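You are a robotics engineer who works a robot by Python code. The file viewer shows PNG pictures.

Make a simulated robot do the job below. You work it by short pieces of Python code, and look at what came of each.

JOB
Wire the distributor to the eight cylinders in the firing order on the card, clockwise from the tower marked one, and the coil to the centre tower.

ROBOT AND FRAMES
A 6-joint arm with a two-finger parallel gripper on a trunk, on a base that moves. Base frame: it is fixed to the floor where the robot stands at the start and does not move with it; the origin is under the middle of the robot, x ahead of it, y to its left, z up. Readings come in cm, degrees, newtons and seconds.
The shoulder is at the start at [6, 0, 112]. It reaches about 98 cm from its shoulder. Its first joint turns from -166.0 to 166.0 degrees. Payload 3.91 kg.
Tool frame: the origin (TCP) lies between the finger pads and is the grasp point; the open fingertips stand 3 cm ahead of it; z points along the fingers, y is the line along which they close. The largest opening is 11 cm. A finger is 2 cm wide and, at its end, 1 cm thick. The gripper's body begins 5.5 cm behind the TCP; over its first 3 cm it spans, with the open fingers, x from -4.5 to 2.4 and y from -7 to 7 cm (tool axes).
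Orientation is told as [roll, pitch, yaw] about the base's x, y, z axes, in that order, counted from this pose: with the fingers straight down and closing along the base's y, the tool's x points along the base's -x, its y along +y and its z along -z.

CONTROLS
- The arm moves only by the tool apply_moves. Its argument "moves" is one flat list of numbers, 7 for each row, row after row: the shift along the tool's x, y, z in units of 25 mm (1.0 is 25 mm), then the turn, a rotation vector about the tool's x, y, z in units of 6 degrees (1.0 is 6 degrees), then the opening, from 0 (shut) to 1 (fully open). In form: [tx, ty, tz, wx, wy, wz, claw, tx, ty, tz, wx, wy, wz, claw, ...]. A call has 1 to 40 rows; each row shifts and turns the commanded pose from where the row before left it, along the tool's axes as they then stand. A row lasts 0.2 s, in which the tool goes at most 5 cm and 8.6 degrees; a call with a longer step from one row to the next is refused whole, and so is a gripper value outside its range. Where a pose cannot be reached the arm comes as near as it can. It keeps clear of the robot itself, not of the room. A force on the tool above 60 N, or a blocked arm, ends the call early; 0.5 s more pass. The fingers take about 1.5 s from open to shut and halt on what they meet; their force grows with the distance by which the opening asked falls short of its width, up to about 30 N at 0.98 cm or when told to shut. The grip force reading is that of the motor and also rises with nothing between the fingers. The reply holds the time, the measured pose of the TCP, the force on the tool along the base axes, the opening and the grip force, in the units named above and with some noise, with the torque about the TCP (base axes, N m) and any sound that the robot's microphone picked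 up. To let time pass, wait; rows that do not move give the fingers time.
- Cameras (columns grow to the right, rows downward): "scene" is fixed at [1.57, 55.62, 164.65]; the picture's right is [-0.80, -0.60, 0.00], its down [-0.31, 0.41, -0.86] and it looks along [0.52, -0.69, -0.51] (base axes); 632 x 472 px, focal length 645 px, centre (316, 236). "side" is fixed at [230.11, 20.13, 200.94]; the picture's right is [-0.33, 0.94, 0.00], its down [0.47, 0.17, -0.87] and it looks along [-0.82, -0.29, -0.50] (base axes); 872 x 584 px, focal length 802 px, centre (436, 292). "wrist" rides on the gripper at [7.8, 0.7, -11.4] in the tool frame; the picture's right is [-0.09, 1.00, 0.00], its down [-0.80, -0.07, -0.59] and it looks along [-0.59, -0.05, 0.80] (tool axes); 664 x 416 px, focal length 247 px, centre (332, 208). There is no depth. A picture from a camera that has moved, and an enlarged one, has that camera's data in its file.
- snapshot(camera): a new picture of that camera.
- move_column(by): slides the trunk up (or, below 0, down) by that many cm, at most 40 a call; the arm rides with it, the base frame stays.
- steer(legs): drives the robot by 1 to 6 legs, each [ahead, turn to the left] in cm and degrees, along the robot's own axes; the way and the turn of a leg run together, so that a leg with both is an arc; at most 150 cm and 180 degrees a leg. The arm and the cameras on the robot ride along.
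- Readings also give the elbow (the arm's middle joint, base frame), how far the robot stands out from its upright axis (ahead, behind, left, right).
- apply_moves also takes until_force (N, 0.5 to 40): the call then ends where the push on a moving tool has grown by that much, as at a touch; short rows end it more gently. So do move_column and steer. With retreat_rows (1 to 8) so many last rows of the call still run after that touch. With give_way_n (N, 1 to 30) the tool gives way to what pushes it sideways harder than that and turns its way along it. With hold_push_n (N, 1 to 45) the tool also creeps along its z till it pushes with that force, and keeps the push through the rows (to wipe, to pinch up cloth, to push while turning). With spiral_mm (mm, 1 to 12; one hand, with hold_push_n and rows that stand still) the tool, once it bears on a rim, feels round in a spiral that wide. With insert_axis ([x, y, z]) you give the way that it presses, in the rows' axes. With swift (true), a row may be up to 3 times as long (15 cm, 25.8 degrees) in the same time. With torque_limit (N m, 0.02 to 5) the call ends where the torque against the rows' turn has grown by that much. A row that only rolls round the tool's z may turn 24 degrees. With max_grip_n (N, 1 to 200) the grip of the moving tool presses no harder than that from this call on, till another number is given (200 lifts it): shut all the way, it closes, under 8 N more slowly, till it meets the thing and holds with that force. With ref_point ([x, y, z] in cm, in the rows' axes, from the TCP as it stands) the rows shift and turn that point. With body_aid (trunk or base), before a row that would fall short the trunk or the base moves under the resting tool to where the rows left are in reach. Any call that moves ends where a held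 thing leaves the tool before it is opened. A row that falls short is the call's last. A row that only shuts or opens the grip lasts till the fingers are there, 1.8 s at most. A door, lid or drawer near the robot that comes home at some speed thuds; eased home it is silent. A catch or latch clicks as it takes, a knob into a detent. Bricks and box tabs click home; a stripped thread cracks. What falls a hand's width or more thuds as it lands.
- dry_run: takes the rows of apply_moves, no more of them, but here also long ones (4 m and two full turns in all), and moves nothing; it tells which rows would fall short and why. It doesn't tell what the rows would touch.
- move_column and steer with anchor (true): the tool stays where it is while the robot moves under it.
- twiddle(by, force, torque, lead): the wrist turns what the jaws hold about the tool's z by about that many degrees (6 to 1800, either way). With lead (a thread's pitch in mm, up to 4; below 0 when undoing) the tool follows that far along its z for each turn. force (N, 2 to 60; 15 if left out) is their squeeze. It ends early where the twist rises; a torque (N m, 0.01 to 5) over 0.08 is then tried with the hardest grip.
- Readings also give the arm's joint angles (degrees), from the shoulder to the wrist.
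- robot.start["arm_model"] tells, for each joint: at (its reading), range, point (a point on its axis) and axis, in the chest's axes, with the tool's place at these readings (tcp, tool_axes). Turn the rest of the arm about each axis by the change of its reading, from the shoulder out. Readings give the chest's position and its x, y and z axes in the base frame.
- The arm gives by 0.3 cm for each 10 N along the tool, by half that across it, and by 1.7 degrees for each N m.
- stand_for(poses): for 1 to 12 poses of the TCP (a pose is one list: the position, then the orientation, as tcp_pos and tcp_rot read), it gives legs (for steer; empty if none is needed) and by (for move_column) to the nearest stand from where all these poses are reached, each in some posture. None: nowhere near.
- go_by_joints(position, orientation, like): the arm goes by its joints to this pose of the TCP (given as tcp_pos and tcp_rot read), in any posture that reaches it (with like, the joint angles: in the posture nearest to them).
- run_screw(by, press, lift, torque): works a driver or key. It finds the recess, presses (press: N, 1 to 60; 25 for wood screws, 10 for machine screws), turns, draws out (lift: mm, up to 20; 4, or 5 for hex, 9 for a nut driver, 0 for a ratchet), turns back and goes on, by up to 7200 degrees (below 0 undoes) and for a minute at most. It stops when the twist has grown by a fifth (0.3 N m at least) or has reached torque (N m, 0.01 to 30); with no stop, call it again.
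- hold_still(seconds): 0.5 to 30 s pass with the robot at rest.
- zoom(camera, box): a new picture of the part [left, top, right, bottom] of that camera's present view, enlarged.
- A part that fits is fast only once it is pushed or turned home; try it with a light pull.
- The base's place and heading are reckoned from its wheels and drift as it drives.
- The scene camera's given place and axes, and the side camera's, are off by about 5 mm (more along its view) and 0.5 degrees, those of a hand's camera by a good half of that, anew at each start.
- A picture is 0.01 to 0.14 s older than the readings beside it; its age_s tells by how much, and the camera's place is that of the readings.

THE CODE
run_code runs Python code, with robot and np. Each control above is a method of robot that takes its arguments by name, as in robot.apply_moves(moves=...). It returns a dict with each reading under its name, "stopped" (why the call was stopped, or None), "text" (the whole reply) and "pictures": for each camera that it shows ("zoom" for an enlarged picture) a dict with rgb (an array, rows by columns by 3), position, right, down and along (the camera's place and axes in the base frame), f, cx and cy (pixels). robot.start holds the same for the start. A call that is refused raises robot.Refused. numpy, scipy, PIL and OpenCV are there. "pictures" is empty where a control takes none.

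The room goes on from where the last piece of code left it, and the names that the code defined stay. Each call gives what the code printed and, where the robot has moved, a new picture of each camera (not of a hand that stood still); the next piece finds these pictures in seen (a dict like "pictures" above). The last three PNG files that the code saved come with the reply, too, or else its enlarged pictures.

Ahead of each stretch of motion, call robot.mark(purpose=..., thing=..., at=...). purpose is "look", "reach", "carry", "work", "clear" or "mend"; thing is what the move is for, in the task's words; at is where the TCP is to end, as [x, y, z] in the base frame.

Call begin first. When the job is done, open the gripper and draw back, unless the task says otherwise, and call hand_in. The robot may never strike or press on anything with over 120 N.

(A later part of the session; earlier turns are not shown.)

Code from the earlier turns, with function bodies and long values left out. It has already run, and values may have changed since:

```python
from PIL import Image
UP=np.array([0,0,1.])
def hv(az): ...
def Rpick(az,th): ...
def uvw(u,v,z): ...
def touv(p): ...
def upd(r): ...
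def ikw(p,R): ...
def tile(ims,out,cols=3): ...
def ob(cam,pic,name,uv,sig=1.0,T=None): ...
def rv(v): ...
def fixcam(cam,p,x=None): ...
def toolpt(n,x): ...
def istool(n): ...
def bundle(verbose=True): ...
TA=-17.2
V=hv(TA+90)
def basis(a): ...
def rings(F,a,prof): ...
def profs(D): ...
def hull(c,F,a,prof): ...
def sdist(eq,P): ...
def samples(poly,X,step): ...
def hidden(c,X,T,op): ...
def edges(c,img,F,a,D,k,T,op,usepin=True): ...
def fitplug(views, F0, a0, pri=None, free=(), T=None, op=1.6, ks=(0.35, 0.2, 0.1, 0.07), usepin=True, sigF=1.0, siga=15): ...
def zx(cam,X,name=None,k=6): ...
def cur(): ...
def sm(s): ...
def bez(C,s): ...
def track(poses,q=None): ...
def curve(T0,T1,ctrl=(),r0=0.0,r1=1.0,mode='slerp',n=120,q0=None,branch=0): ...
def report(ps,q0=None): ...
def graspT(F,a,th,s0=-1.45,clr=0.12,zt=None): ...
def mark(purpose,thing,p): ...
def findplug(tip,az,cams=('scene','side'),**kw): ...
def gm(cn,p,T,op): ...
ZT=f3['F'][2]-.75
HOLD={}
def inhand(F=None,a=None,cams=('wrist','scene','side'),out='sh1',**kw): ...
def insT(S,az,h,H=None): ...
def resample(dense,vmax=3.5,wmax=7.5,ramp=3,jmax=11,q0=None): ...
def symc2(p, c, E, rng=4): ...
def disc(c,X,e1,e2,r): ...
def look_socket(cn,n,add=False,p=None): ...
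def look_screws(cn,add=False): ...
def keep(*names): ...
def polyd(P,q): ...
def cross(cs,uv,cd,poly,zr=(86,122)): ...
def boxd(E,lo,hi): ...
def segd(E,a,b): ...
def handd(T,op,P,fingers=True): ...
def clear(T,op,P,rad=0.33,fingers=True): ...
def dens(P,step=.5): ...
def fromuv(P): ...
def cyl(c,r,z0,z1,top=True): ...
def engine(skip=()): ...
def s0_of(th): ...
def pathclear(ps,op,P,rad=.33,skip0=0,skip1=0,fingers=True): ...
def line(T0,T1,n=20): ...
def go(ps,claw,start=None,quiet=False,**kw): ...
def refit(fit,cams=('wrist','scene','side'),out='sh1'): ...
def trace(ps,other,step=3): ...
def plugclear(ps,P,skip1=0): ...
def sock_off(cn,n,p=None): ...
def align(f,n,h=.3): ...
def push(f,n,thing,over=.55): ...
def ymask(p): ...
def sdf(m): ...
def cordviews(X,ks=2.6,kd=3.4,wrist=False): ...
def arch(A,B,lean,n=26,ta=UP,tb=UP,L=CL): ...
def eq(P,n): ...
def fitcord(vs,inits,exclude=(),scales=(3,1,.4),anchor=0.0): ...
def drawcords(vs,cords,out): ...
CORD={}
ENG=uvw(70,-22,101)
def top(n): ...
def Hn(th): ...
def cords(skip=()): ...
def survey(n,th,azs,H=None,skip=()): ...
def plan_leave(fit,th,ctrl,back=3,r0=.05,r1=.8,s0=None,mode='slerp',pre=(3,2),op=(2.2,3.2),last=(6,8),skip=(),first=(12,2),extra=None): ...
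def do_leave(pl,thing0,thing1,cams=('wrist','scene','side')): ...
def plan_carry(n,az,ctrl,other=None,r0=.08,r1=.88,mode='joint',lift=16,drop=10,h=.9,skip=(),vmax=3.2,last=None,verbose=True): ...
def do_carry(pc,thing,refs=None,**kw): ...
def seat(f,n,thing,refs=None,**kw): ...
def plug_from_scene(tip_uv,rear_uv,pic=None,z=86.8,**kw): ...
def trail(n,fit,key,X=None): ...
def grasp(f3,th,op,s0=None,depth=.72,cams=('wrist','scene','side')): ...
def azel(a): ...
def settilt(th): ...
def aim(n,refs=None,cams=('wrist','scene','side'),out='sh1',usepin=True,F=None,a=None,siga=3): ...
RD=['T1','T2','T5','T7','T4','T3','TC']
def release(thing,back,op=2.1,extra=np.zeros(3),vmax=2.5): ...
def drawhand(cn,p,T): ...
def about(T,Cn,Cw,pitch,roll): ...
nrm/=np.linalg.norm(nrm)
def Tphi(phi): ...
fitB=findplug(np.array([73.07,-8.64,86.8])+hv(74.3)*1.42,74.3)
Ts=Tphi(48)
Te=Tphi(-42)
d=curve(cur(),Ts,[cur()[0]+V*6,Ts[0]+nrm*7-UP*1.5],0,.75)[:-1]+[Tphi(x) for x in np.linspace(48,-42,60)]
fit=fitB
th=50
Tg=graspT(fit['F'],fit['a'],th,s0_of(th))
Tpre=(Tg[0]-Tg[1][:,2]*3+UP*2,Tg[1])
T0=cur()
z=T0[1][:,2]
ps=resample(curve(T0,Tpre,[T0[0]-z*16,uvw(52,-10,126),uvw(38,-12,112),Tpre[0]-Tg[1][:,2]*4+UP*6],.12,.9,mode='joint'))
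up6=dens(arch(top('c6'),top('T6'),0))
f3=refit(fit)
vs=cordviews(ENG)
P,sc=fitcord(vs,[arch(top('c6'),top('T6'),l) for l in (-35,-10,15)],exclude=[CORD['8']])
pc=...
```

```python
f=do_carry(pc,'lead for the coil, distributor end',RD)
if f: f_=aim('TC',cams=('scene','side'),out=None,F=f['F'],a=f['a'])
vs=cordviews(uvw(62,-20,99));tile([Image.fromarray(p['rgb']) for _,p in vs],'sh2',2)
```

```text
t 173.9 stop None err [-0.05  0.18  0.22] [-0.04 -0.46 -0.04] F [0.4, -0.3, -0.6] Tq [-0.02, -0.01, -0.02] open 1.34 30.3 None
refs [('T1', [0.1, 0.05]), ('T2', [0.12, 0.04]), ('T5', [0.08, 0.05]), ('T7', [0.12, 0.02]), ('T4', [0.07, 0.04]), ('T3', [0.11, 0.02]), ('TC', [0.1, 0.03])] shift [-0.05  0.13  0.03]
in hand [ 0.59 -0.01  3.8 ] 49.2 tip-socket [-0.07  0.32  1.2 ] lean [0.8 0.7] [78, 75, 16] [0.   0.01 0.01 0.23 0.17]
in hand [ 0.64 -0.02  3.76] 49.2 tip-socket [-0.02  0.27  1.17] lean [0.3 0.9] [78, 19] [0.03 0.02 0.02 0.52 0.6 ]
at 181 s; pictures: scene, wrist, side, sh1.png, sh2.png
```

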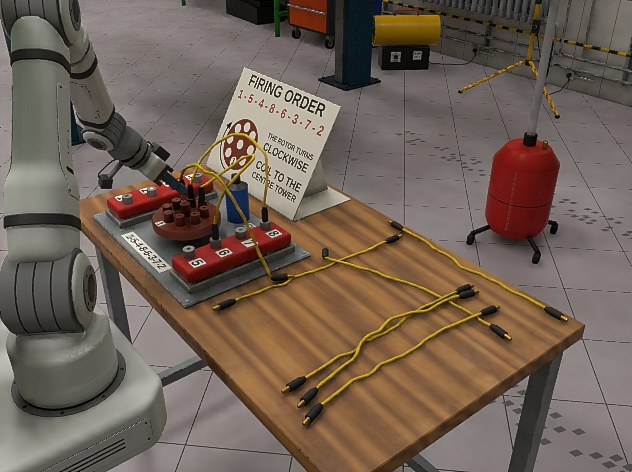

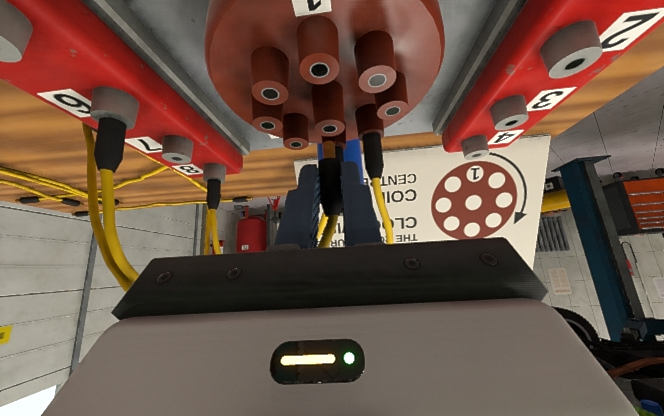

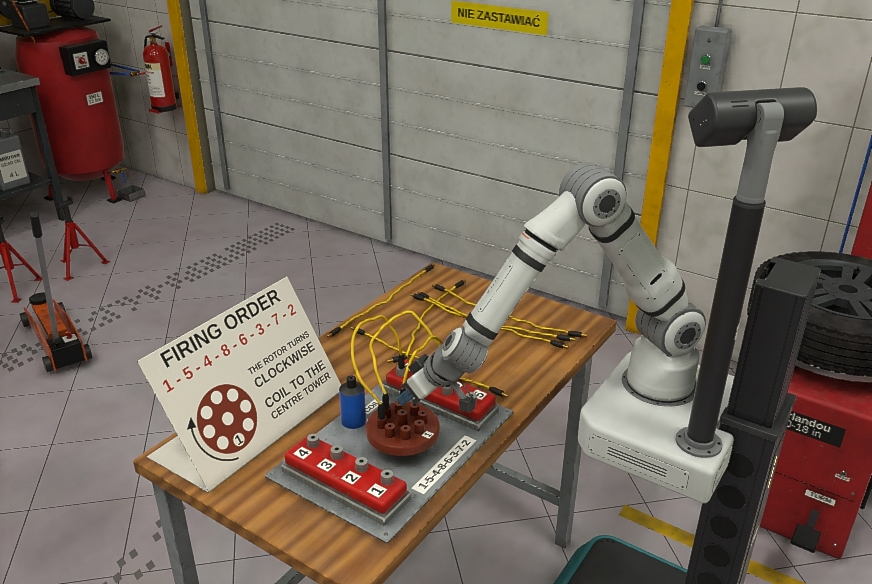

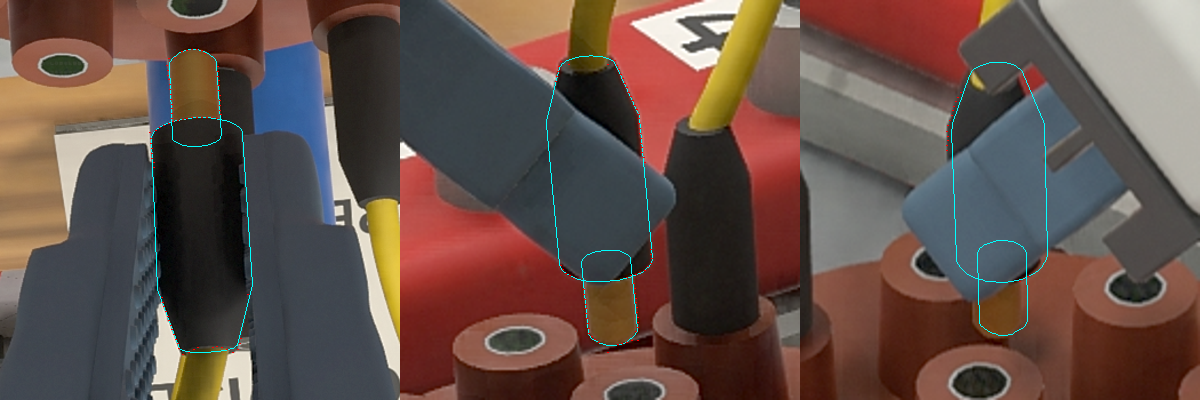

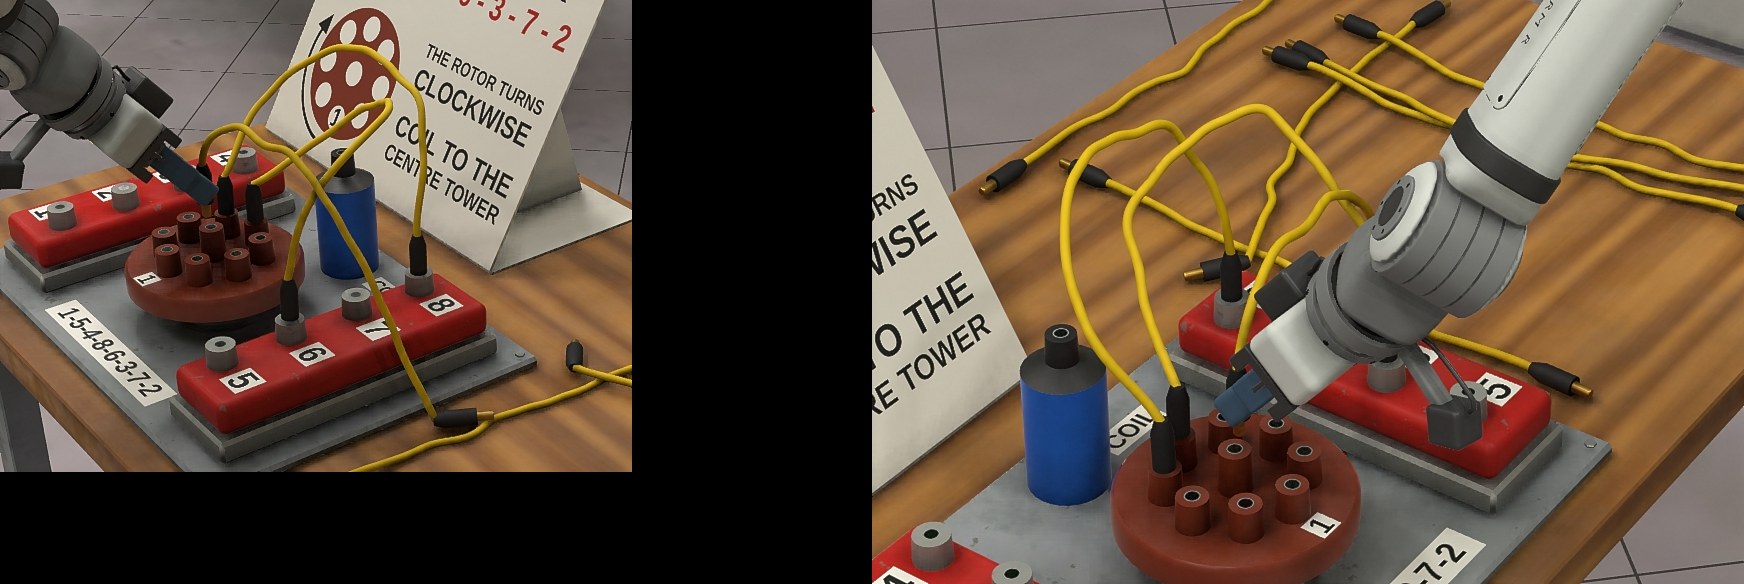

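```python
ok,f=seat(f,'TC','push plug into the centre tower',['T1','T2','T5','T7','T4','T3'])
if ok:
    fit=plug_from_scene((293,277),(272,277));a=zx('scene',fit['F'],k=6);b=zx('side',fit['F'],k=6);tile([Image.fromarray(a['rgb']),Image.fromarray(b['rgb'])],'sh3',2)
```

```text
t 182.7 stop None err [ 0.01 -0.06 -0.11] [-0.11  0.3  -0.22] F [0.2, -0.9, -1.2] Tq [-0.02, -0.04, -0.01] open 1.34 30.0 None
refs [('T1', [0.09, -0.01]), ('T2', [0.1, -0.03]), ('T5', [0.06, -0.0]), ('T7', [0.09, -0.04]), ('T4', [0.04, -0.01]), ('T3', [0.07, -0.04])] shift [-0.04  0.09  0.07]
in hand [0.59 0.   3.79] 49.4 tip-socket [ 0.01 -0.09  0.24] lean [-0.  -0.4] [63, 65, 11] [0.01 0.01 0.01 0.29 0.19]
t 189.8 stop None err [-0.18 -0.02  0.06] [-0.11  0.06  0.03] F [-0.8, 0.4, 3.3] Tq [-0.09, 0.03, -0.02] open 1.34 30.2 None
t 191.4 stop None err [-0.12  0.15  0.69] [-0.64  0.19  0.09] F [-2.1, -0.8, 11.5] Tq [-0.28, 0.09, -0.03] open 1.34 30.2 snap
in hand F [0.66 0.01 3.79] tilt 48.6 yaw 0.8 sd [0.01 0.03 0.01 0.65 0.35] [44, 44, 4]
face [-0.06  0.08  0.06] [-48.8 -89.5] SNAP
F [ 74.78 -31.07  87.05] [-142.9    5.1] sd [0.02 0.03 0.02 0.83 0.59] [79, 20]
uv [ 46.59 -24.97  87.05] az -125.7
at 191 s; pictures: scene, wrist, side, sh2.png, sh1.png, sh3.png
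```

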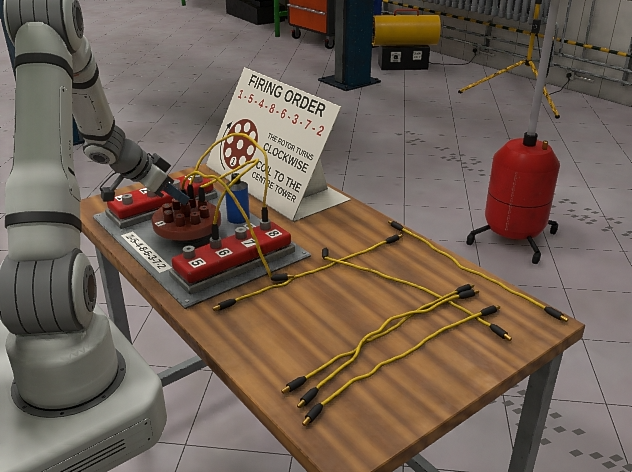

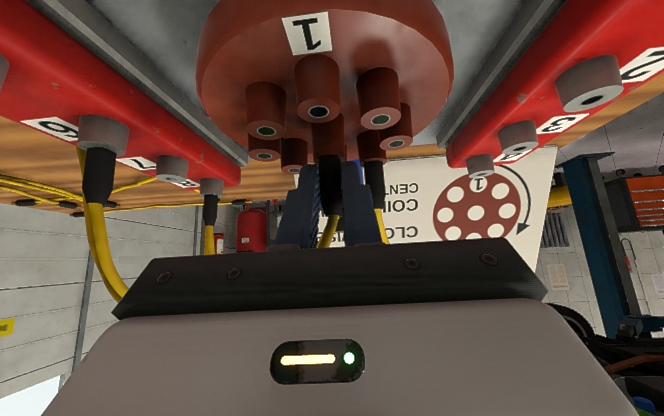

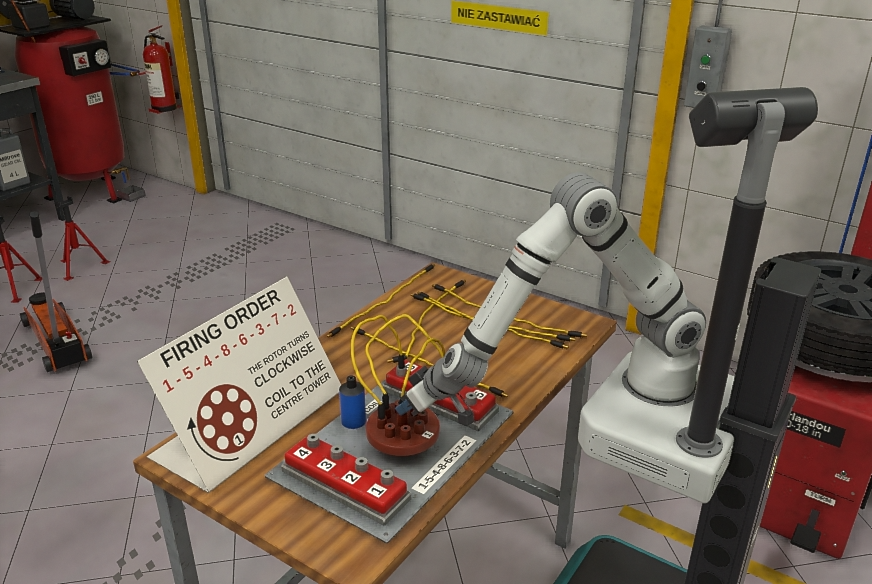

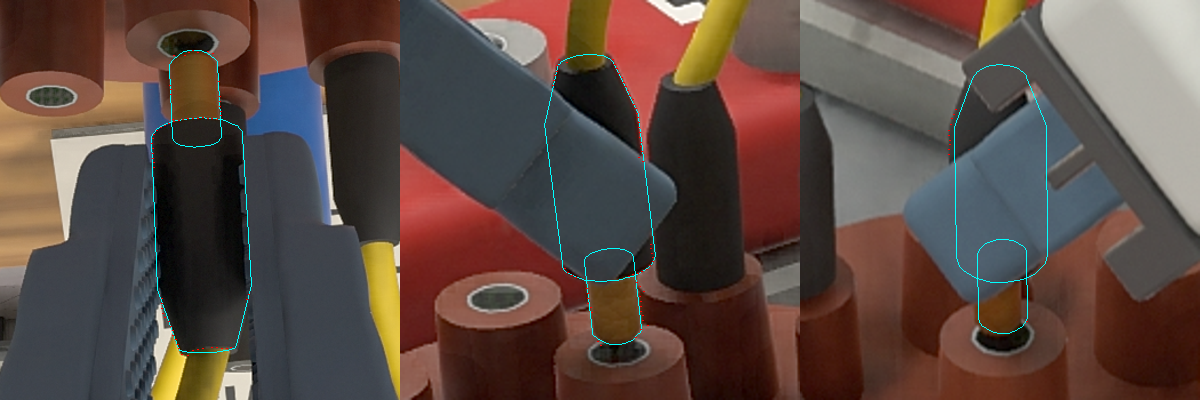

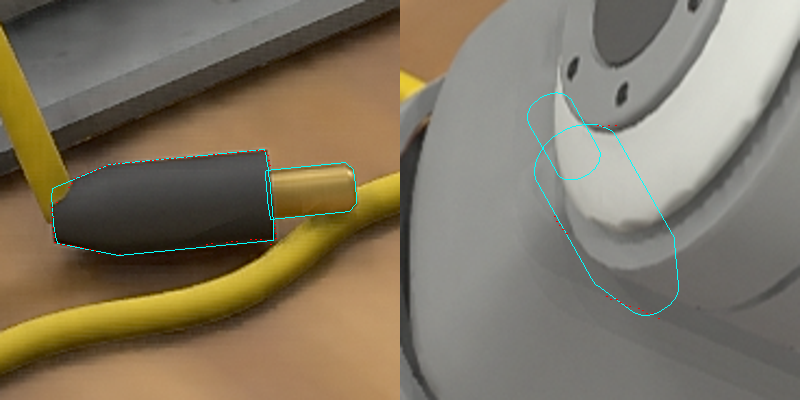

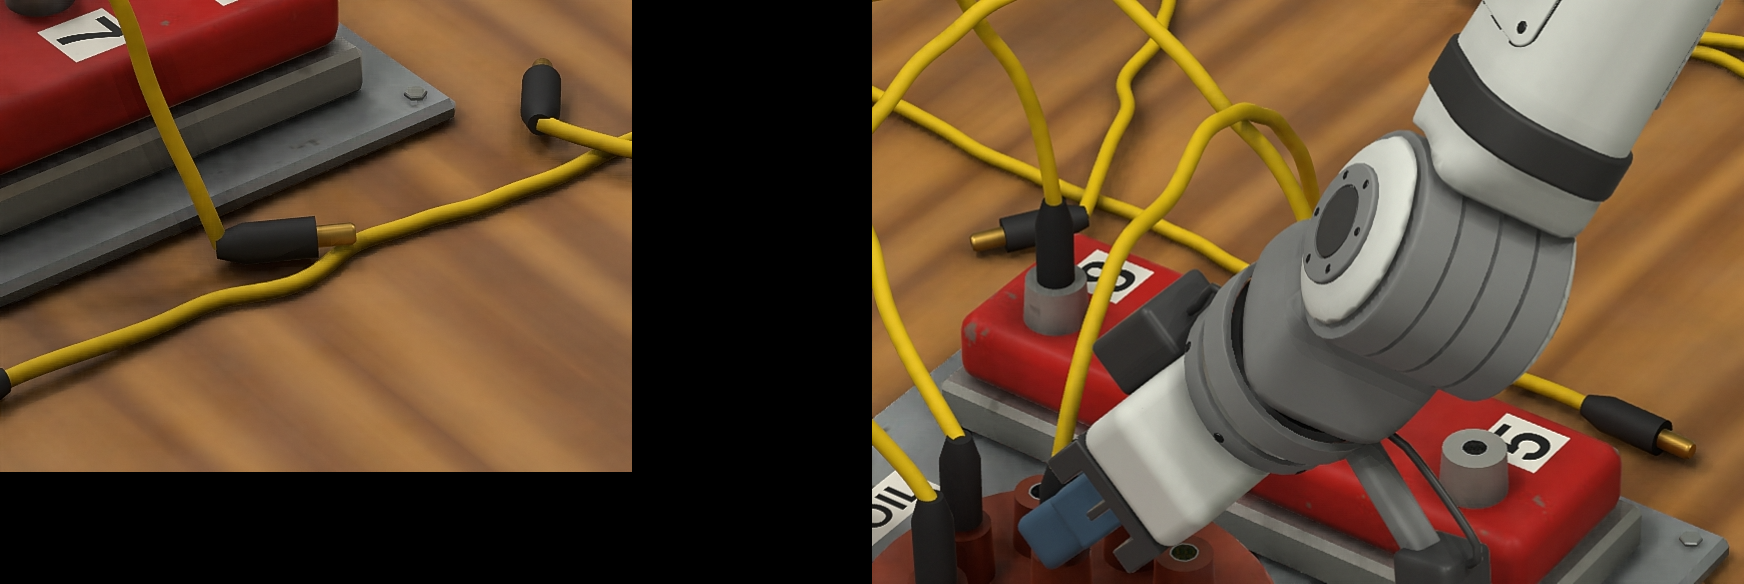

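```python
def retrace(vs,keys,extra={}):
    for k in keys:
        inits=[CORD[k]]+extra.get(k,[])
        P,sc=fitcord(vs,inits,exclude=[P for j,P in CORD.items() if j!=k and j not in keys[keys.index(k):]],scales=(1.5,.5));CORD[k]=P;print(k,sc,touv(P)[::3].round(0).tolist())
vs=cordviews(uvw(62,-20,99))
CORD['6']=arch(top('c6'),top('T6'),-32)
B=fit['F']-fit['a']*3.5
CORD['C']=eq(np.vstack([top('TC'),fromuv([(73.5,-17,103),(69,-17.5,106),(63,-17.5,105),(58,-18,101),(53,-20,94)]),B]),26)
retrace(vs,['8','6','C']);drawcords(vs,CORD,'sh2')
for th in (10,15,20,25,30):
    Tg=graspT(fit['F'],hv(azel(fit['a'])[0]),th,s0_of(th));o=handd(Tg,2.5,dens(CORD['C'])[:-3]);s=ikw(*Tg);print(th,{k:round(float(v.min())-.33,1) for k,v in o.items()},'eng',clear(Tg,2.5,engine(),0),'cords',clear(Tg,2.5,cords(('C',))),s[0].round(0) if s else None)
for th in (15,20,25): survey('coil',th,(30,38,45),skip=('C',))
```

```text
8 [18] [[59.0, -28.0, 97.0], [60.0, -29.0, 102.0], [61.0, -31.0, 107.0], [65.0, -31.0, 109.0], [70.0, -31.0, 110.0], [74.0, -30.0, 109.0], [78.0, -27.0, 107.0], [79.0, -24.0, 103.0], [78.0, -21.0, 100.0]]
6 [35] [[59.0, -15.0, 97.0], [60.0, -17.0, 102.0], [60.0, -21.0, 105.0], [59.0, -25.0, 108.0], [62.0, -29.0, 108.0], [66.0, -30.0, 106.0], [70.0, -30.0, 103.0], [72.0, -26.0, 101.0], [74.0, -22.0, 99.0]]
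C [71] [[75.0, -17.0, 99.0], [72.0, -17.0, 103.0], [68.0, -18.0, 105.0], [64.0, -19.0, 106.0], [61.0, -21.0, 103.0], [59.0, -22.0, 98.0], [56.0, -23.0, 95.0], [53.0, -22.0, 92.0], [50.0, -22.0, 88.0]]
10 {'fing': 1.1, 'body': 1.4, 'box': 3.2, 'flange': 6.2, 'wrist': 7.0, 'cam': 10.9} eng (2.5, 'body') cords (4.0, 'wrist') [ -18.   38.  115.  -22.   22. -105.]
15 {'fing': 0.9, 'body': 0.7, 'box': 3.0, 'flange': 5.6, 'wrist': 5.9, 'cam': 10.3} eng (2.2, 'body') cords (3.3, 'wrist') [-20.  38. 117. -38.  21. -88.]
20 {'fing': 0.7, 'body': -0.0, 'box': 2.9, 'flange': 5.2, 'wrist': 5.0, 'cam': 9.7} eng (1.8, 'body') cords (2.6, 'wrist') [-22.  38. 119. -55.  21. -70.]
25 {'fing': 0.5, 'body': -0.7, 'box': 2.9, 'flange': 4.8, 'wrist': 4.2, 'cam': 9.2} eng (1.5, 'body') cords (1.9, 'wrist') [-24.  38. 121. -70.  23. -54.]
30 {'fing': 0.2, 'body': -0.9, 'box': 2.9, 'flange': 4.6, 'wrist': 3.8, 'cam': 8.8} eng (1.0, 'body') cords (1.3, 'wrist') [-26.  39. 122. -81.  27. -41.]
coil 15 30 eng (2.9, 'fing') noF (3.9, 'body') cord (0.3, 'body') [ -17.   65.   63.   71.   90. -129.]
coil 15 38 eng (2.9, 'fing') noF (5.1, 'body') cord (0.6, 'body') [ -18.   70.   51.   67.   98. -125.]
coil 15 45 eng (2.9, 'fing') noF (6.1, 'body') cord (1.1, 'body') [ -19.   76.   38.   65.  106. -121.]
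coil 20 30 eng (2.9, 'fing') noF (4.5, 'body') cord (-0.4, 'body') [ -18.   63.   63.   67.   87. -128.]
coil 20 38 eng (2.9, 'fing') noF (5.5, 'body') cord (-0.1, 'body') [ -18.   68.   53.   63.   95. -125.]
coil 20 45 eng (2.9, 'fing') noF (6.3, 'body') cord (0.5, 'body') [ -19.   73.   41.   61.  103. -122.]
coil 25 30 eng (2.9, 'fing') noF (5.2, 'body') cord (-1.1, 'body') [ -18.   61.   64.   63.   84. -126.]
coil 25 38 eng (2.9, 'fing') noF (5.9, 'body') cord (-0.6, 'body') [ -19.   66.   54.   59.   93. -124.]
coil 25 45 eng (2.9, 'fing') noF (6.6, 'body') cord (0.2, 'body') [ -20.   71.   43.   57.  100. -122.]
at 191 s; pictures: sh2.png
```

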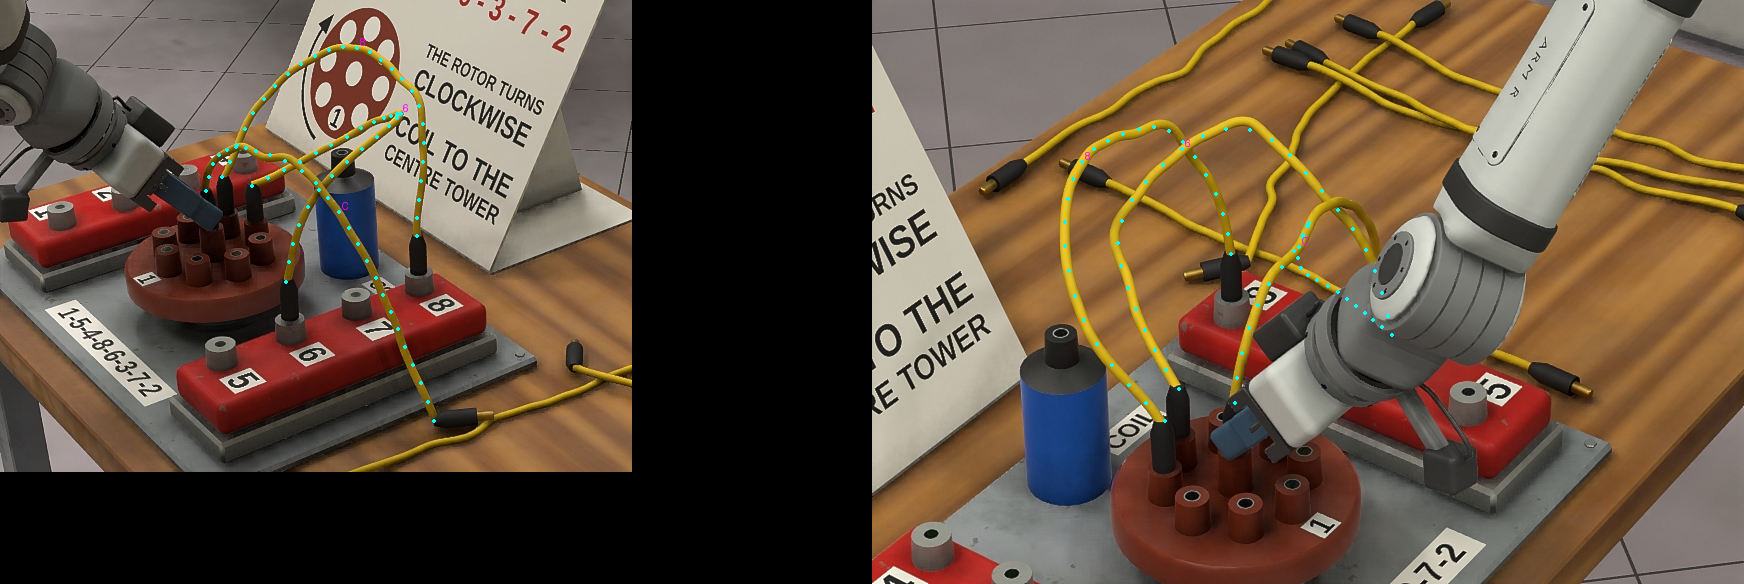

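```python
CORD['C']=eq(np.vstack([CORD['C'][:11],fromuv([(60.5,-18.5,103),(55,-20,96)]),B]),26)
fit['a']=hv(azel(fit['a'])[0])
pl=plan_leave(fit,16,[uvw(52,-6,118),uvw(42,-24,108)],op=(2.2,2.5),mode='joint',first=(10,3),pre=(2,2.5),last=(0,5))
if pl['ok']:
    f3=do_leave(pl,'lead for the coil, distributor end','lead for the coil, coil end',cams=('wrist','scene'))
    vs=cordviews(uvw(62,-20,99));drawcords(vs,CORD,'sh2')
```

```text
rows 28 margin 23.6 min|q5| 24.8 max dq [ 3.  5.  1.  4.  4. 11.] end [-21.  32. 118. -34.  25. -92.]
cords ((2.3, 'fing'), 27) engine ((3.9, 'fing'), 27) end cords (1.0, 'box') end eng (2.1, 'body')
[[-58.0, 32.0, 114.0, -74.0, 37.0, 124.0], [-59.0, 18.0, 120.0, -57.0, 42.0, 86.0], [-51.0, 11.0, 122.0, -44.0, 44.0, 32.0], [-41.0, 9.0, 123.0, -34.0, 44.0, -22.0], [-28.0, 12.0, 122.0, -27.0, 40.0, -74.0], [-21.0, 28.0, 118.0, -30.0, 28.0, -97.0]]
t 192.3 stop None err [-0.13 -0.05  0.05] [0.17 0.02 0.12] F [-0.7, -0.1, -0.1] Tq [-0.02, -0.02, -0.01] open 2.22 0.0 None
t 198.4 stop None err [-0.03 -0.13 -0.  ] [-0.06 -0.16  0.34] F [-0.3, 0.6, -0.3] Tq [0.01, 0.01, 0.0] open 2.54 0.0 None
moved [ 0.1  -0.07 -0.11] F [ 74.89 -31.14  86.95] [-138.     1.2] [98, 85] [0.01 0.01 0.02 0.25 0.49]
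at 198 s; pictures: scene, wrist, side, sh1.png, wz.png, sh2.png
```

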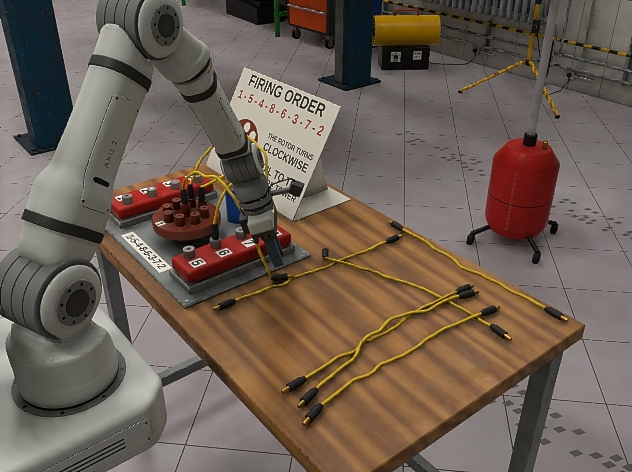

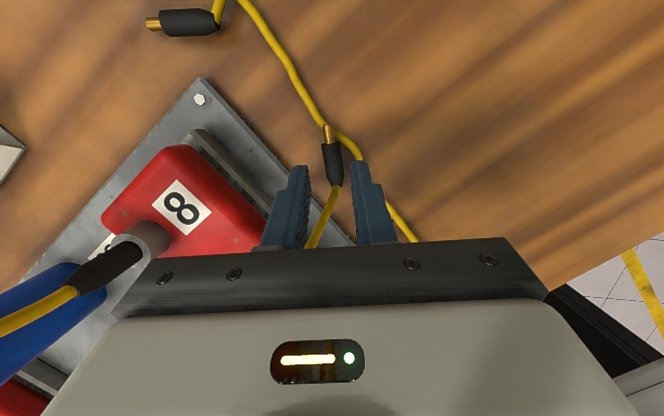

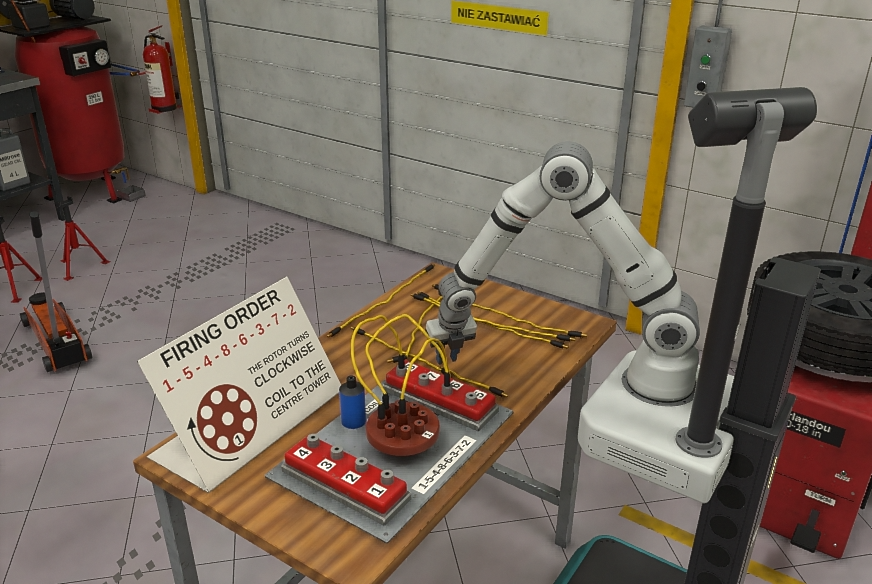

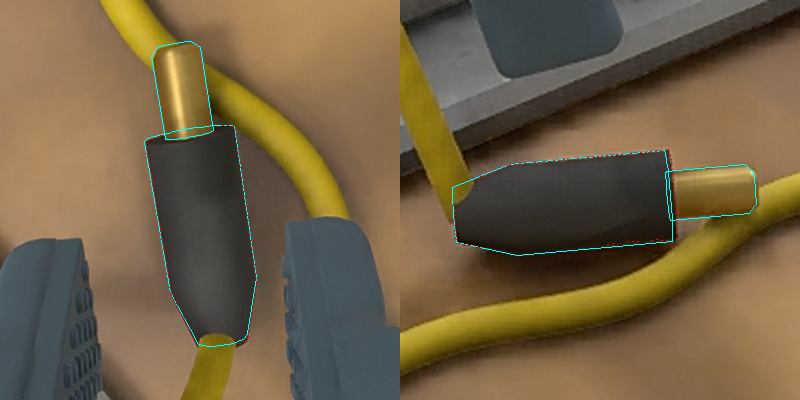

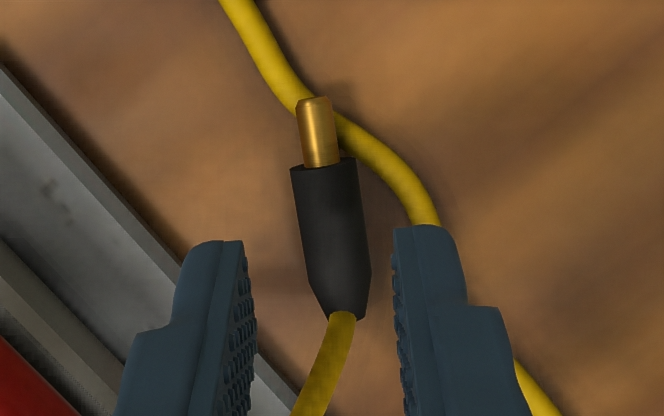

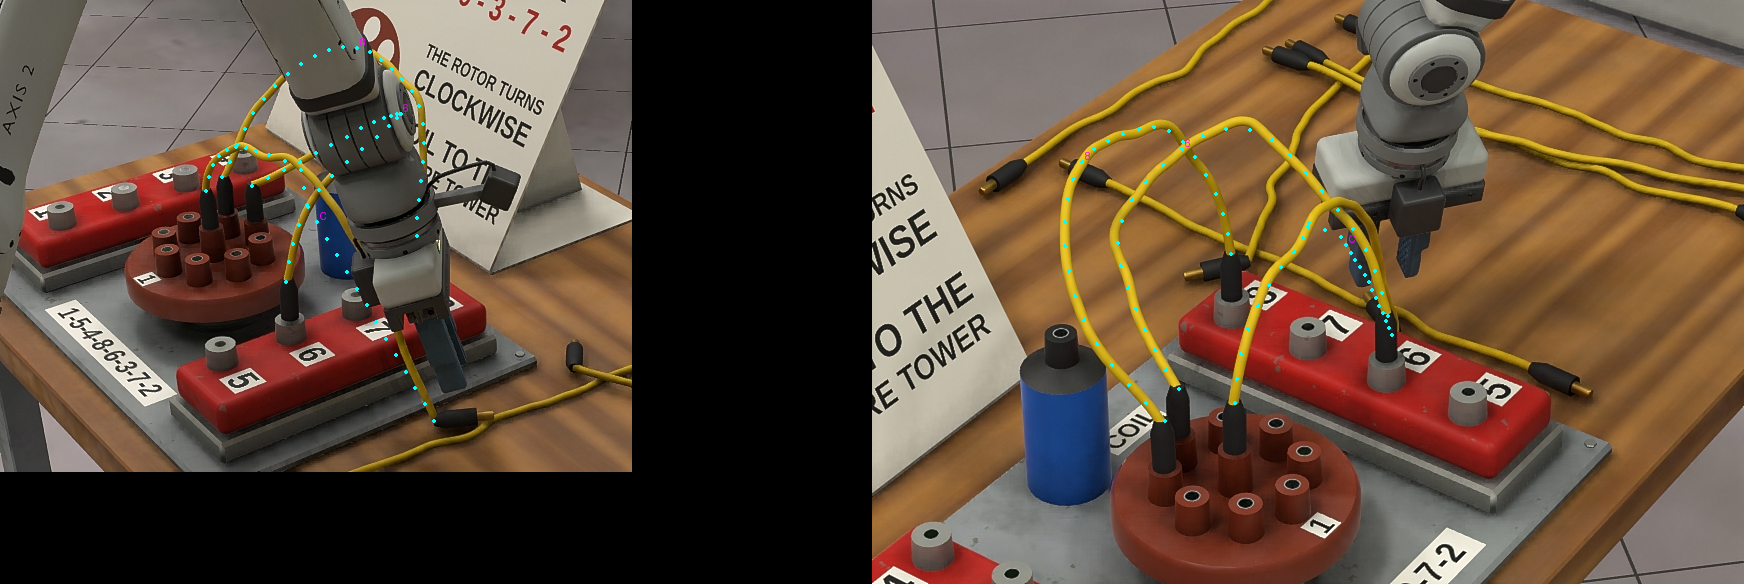

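```python
def grasp(f3,th,op,s0=None,depth=.72,cams=('wrist','scene','side'),dy=0,tol=.45):
    az=azel(f3['a'])[0];R=Rpick(az,th);c=f3['F']+f3['a']*(s0_of(th) if s0 is None else s0)+R[:,1]*dy;c[2]=max(c[2]-depth,ZT-.1)
    Tg=(c-R@np.array([-0.97,0,3]),R)
    ps=resample(curve(cur(),Tg,[Tg[0]+UP*2.5],0,.6),1.2,ramp=2)
    r=go(ps,op/11,until_force=3.5)
    if r['stopped'] and np.linalg.norm(cur()[0]-Tg[0])>tol: print('STOPPED');return None
    r=upd(robot.apply_moves(moves=[0,0,0,0,0,0,0]));print('open',r['opening'],r['grip_force'],r['ft_force'])
    f=inhand(f3['F']+R[:,1]*dy,f3['a'],cams=cams,siga=1.0,ks=(.2,.12,.07));HOLD.update(F=f['Ft'],a=f['at']);print('moved',f['F']-f3['F'],azel(f['a']))
    return f
f=grasp(f3,16,2.2,s0=-2.4,dy=-.15,cams=('wrist','scene'),tol=.25)
```

```text
t 201.1 stop stopped in row 6: the force on the tool changed by as much as was asked; the commanded pose now lies on the row's line, as far along as the tool got err [-0.   -0.1   0.25] [ 0.14 -0.01  0.09] F [-1.1, 0.4, 0.6] Tq [0.02, 0.02, 0.0] open 2.22 0.1 None
STOPPED
at 201 s; pictures: scene, wrist, side
```

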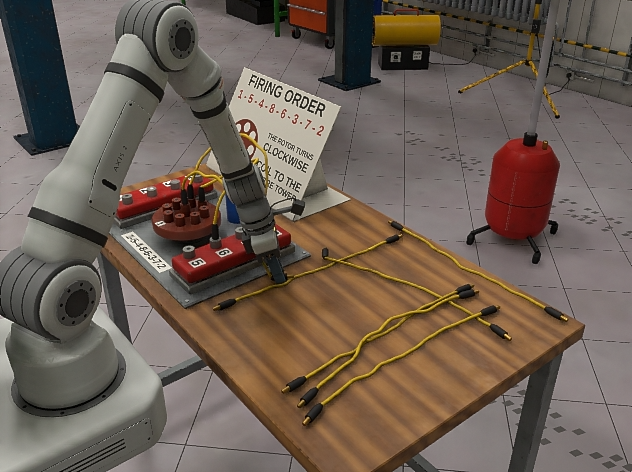

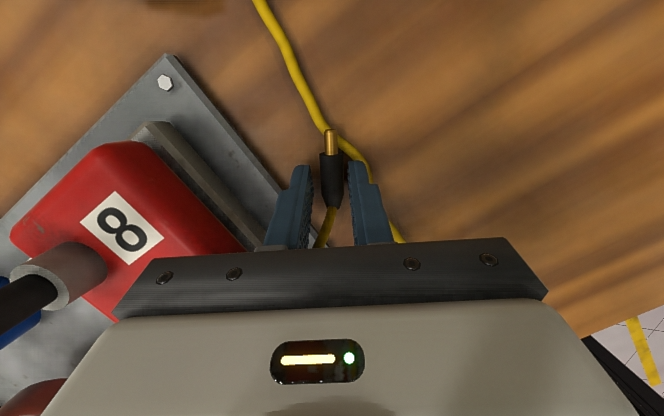

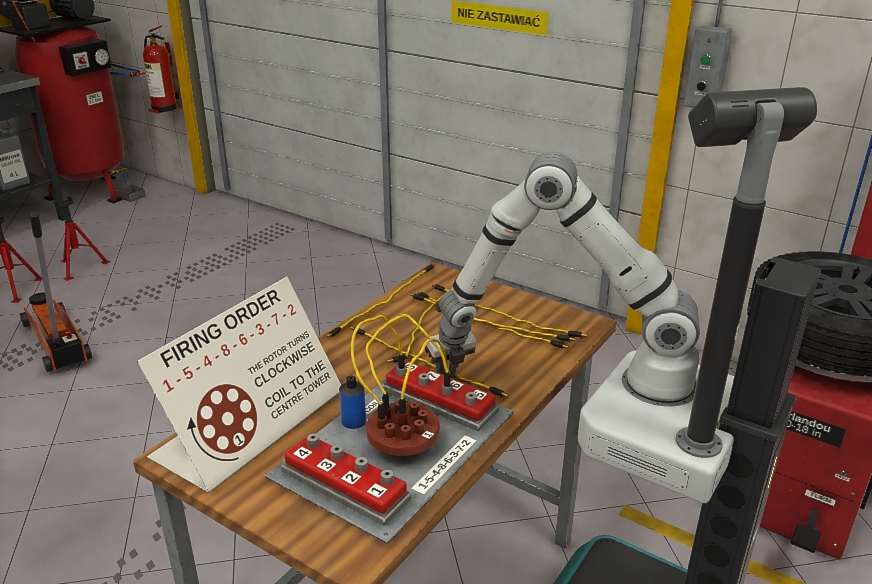

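```python
g=refit(f3,('wrist','scene'),out='sh1');T=cur();Ft=T[1].T@(g['F']-T[0]);at=T[1].T@g['a'];cn=np.array([-.97,0,3])-Ft
print(Ft,at,'corner s',cn@at,'depth',np.linalg.norm((cn-at*(cn@at))*[1,0,1]))
a=zx('scene',g['F'],k=6);b=zx('wrist',g['F']-g['a'],k=4.5);tile([Image.fromarray(a['rgb']),Image.fromarray(b['rgb'])],'sh2',2)
```

```text
moved [ 0.01 -0.04  0.  ] F [ 74.9  -31.18  86.95] [-140.5    3.1] [74, 40] [0.01 0.01 0.02 0.25 0.57]
[1.44 0.18 3.15] [0.97 0.05 0.22] corner s -2.3847496661605883 depth 0.3891731774050588
at 201 s; pictures: sh1.png, wz.png, sh2.png
```

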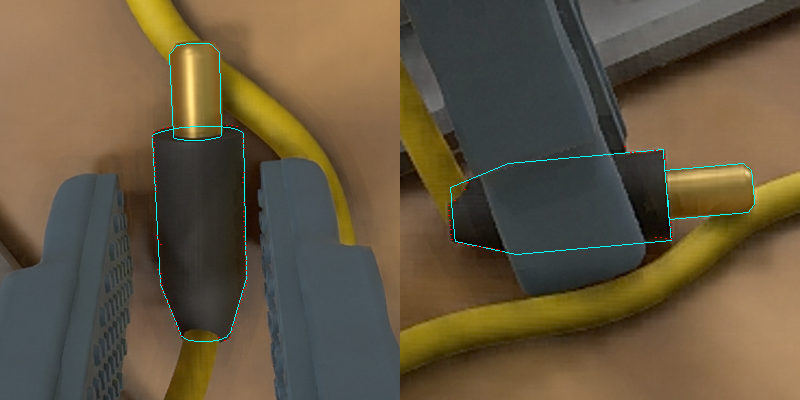

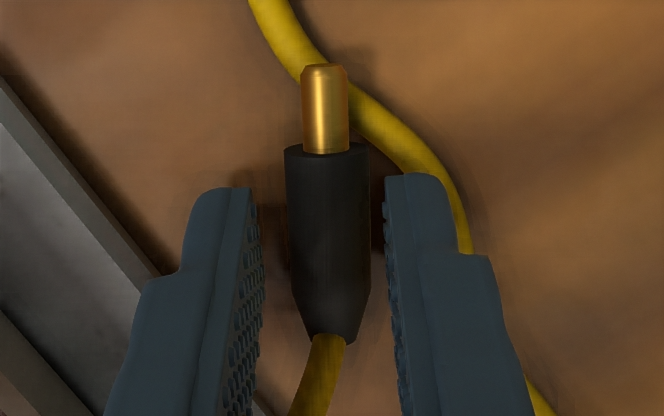

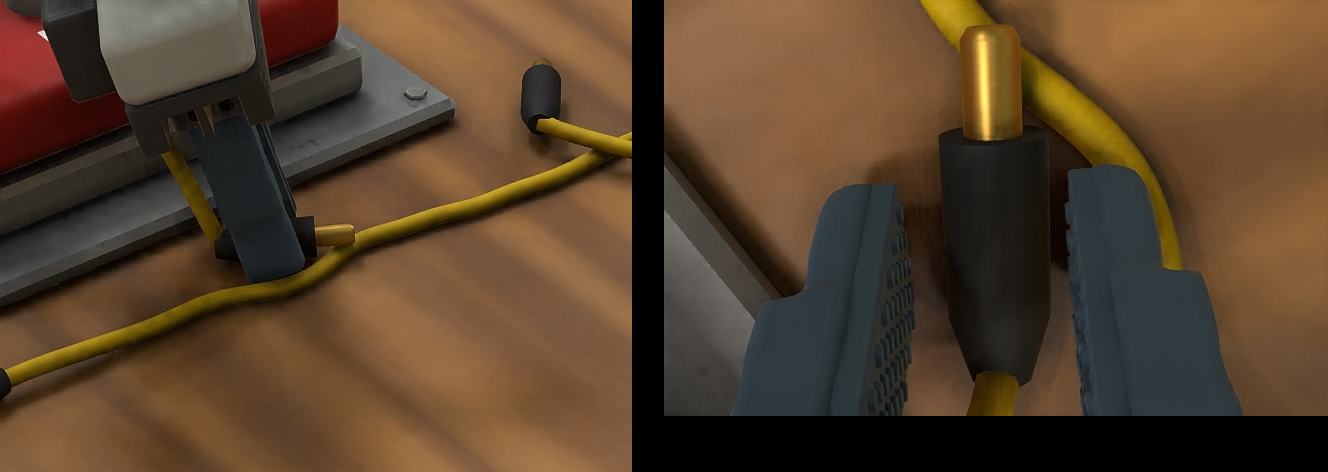

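```python
T0=cur();y=T0[1][:,1];ps=[(T0[0]+y*.08,T0[1])]*2+[(T0[0]+y*.08-UP*z,T0[1]) for z in (.15,.3,.42)]
r=go(ps,1.85/11,until_force=7)
g=refit(g,('wrist','scene'),out='sh1');T=cur();Ft=T[1].T@(g['F']-T[0]);at=T[1].T@g['a'];cn=np.array([-.97,0,3])-Ft
print(Ft,at,'corner s',cn@at,'depth',np.linalg.norm((cn-at*(cn@at))*[1,0,1]))
```

```text
t 202.9 stop stopped in row 5: the force on the tool changed by as much as was asked; the commanded pose now lies on the row's line, as far along as the tool got err [-0.01 -0.03  0.26] [-0.07  0.1  -0.02] F [0.4, -0.6, 1.7] Tq [0.06, 0.03, 0.02] open 1.82 0.0 None
moved [-0.01 -0.03 -0.  ] F [ 74.89 -31.21  86.95] [-139.8    2.6] [81, 53] [0.01 0.01 0.02 0.24 0.52]
[1.48 0.1  3.  ] [0.97 0.03 0.23] corner s -2.3825458313954395 depth 0.5676854263644382
at 203 s; pictures: scene, wrist, side, sh1.png, wz.png
```

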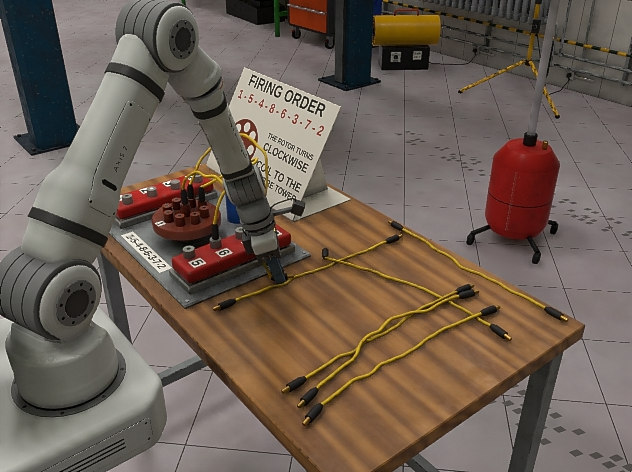

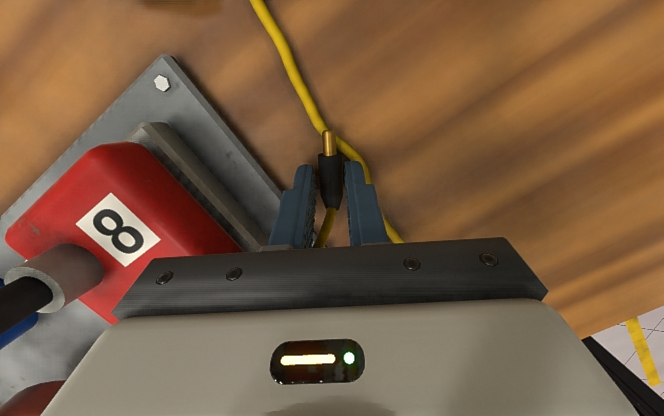

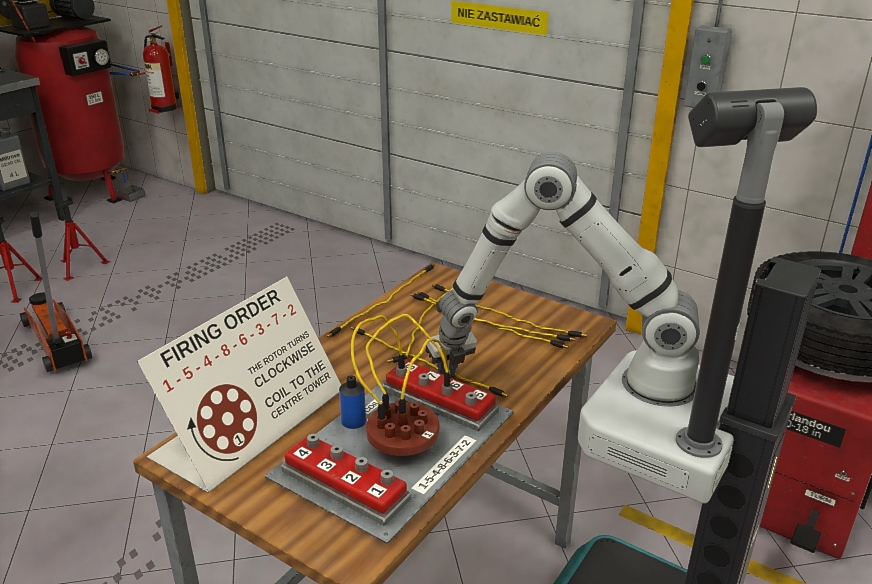

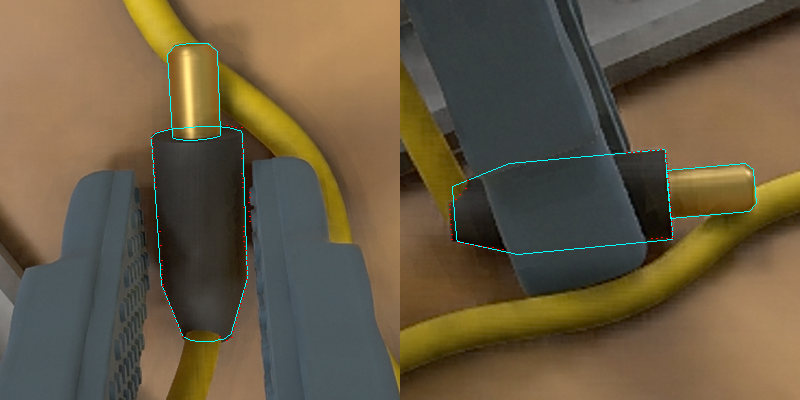

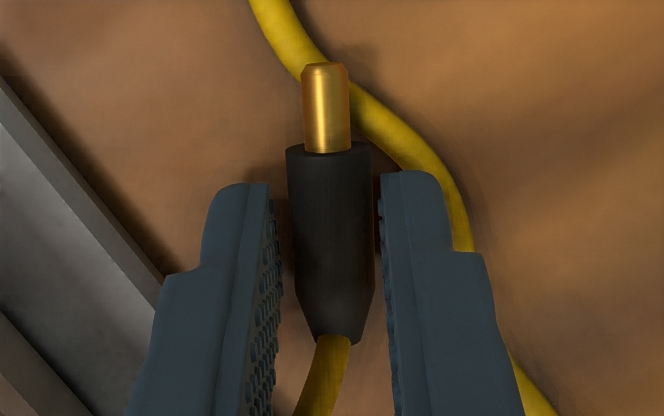

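```python
r=upd(robot.apply_moves(moves=[0,0,0,0,0,0,0]));print(r['opening'],r['grip_force'],r['ft_force'])
f=inhand(g['F'],g['a'],cams=('wrist','scene'),siga=1.5,ks=(.2,.12,.07));HOLD.update(F=f['Ft'],a=f['at'])
AZ=40;back=-hv(TA+AZ)
pc=plan_carry('coil',AZ,[uvw(52,-28,128),uvw(66,-42,122)],other='TC',lift=26,r0=.12,r1=.8,drop=3,last=back*3-V*3,mode='joint',vmax=2.6,skip=('C',))
print([clear(T,1.4,cords(('C',))) for T in pc['ps']])
card=np.vstack([dens(fromuv([(u,-40.8,86.5),(u,-55.5,112.9)])) for u in np.arange(66.5,108,1.5)]);print('card',pathclear(pc['ps'],1.4,card,0))
```

```text
1.37 30.1 [-0.2, -0.2, -0.8]
in hand F [ 1.51 -0.    3.02] tilt 13.5 yaw 0.3 sd [0.01 0.01 0.02 0.29 0.52] [42, 54]
rows 28 margin 3.7 min|q5| 19.4 max dq [2. 4. 6. 7. 8. 4.] end [ -18.   69.   49.   67.  102. -124.]
cords ((0.2, 'body'), 27) engine ((2.7, 'body'), 0) plug-eng (2.2, 25) plug-cords (2.5, 23)
seated: eng (3.1, 'fing') cords (0.9, 'body') [ -18.   72.   48.   67.  101. -125.]
[ 47. -25.  88.] pin az/el -121 2 tool -121 -74 span 29 other in tool [-15. -20. -19.]
[ 47. -25.  96.] pin az/el -124 2 tool -127 -74 span 27 other in tool [-18. -18. -11.]
[ 48. -26. 106.] pin az/el -142 -6 tool 170 -79 span 26 other in tool [-25. -10.  -0.]
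[ 52. -28. 113.] pin az/el -160 -29 tool 71 -67 span 27 other in tool [-20.  -4.  18.]
[ 59. -31. 116.] pin az/el -170 -57 tool 46 -42 span 28 other in tool [-4.  1. 27.]
[ 67. -34. 112.] pin az/el -176 -85 tool 40 -18 span 25 other in tool [ 4.  9. 22.]
[ 73. -33. 104.] pin az/el 23 -90 tool 40 -14 span 19 other in tool [-1. 12. 15.]
[ 75. -31. 101.] pin az/el 23 -90 tool 40 -14 span 15 other in tool [-4. 11. 11.]
[(3.6, 'wrist'), (4.2, 'wrist'), (3.9, 'body'), (3.0, 'body'), (2.8, 'body'), (2.9, 'body'), (3.2, 'body'), (4.0, 'body'), (5.8, 'body'), (7.3, 'fing'), (7.0, 'fing'), (6.8, 'fing'), (7.1, 'fing'), (7.7, 'fing'), (8.2, 'fing'), (8.4, 'fing'), (7.7, 'fing'), (7.0, 'fing'), (6.2, 'fing'), (5.0, 'fing'), (3.3, 'fing'), (1.9, 'fing'), (1.4, 'fing'), (1.6, 'fing'), (1.8, 'body'), (0.6, 'body'), (0.8, 'body'), (0.2, 'body')]
card ((4.8, 'body'), 24)
at 203 s; pictures: scene, wrist, side, sh1.png
```

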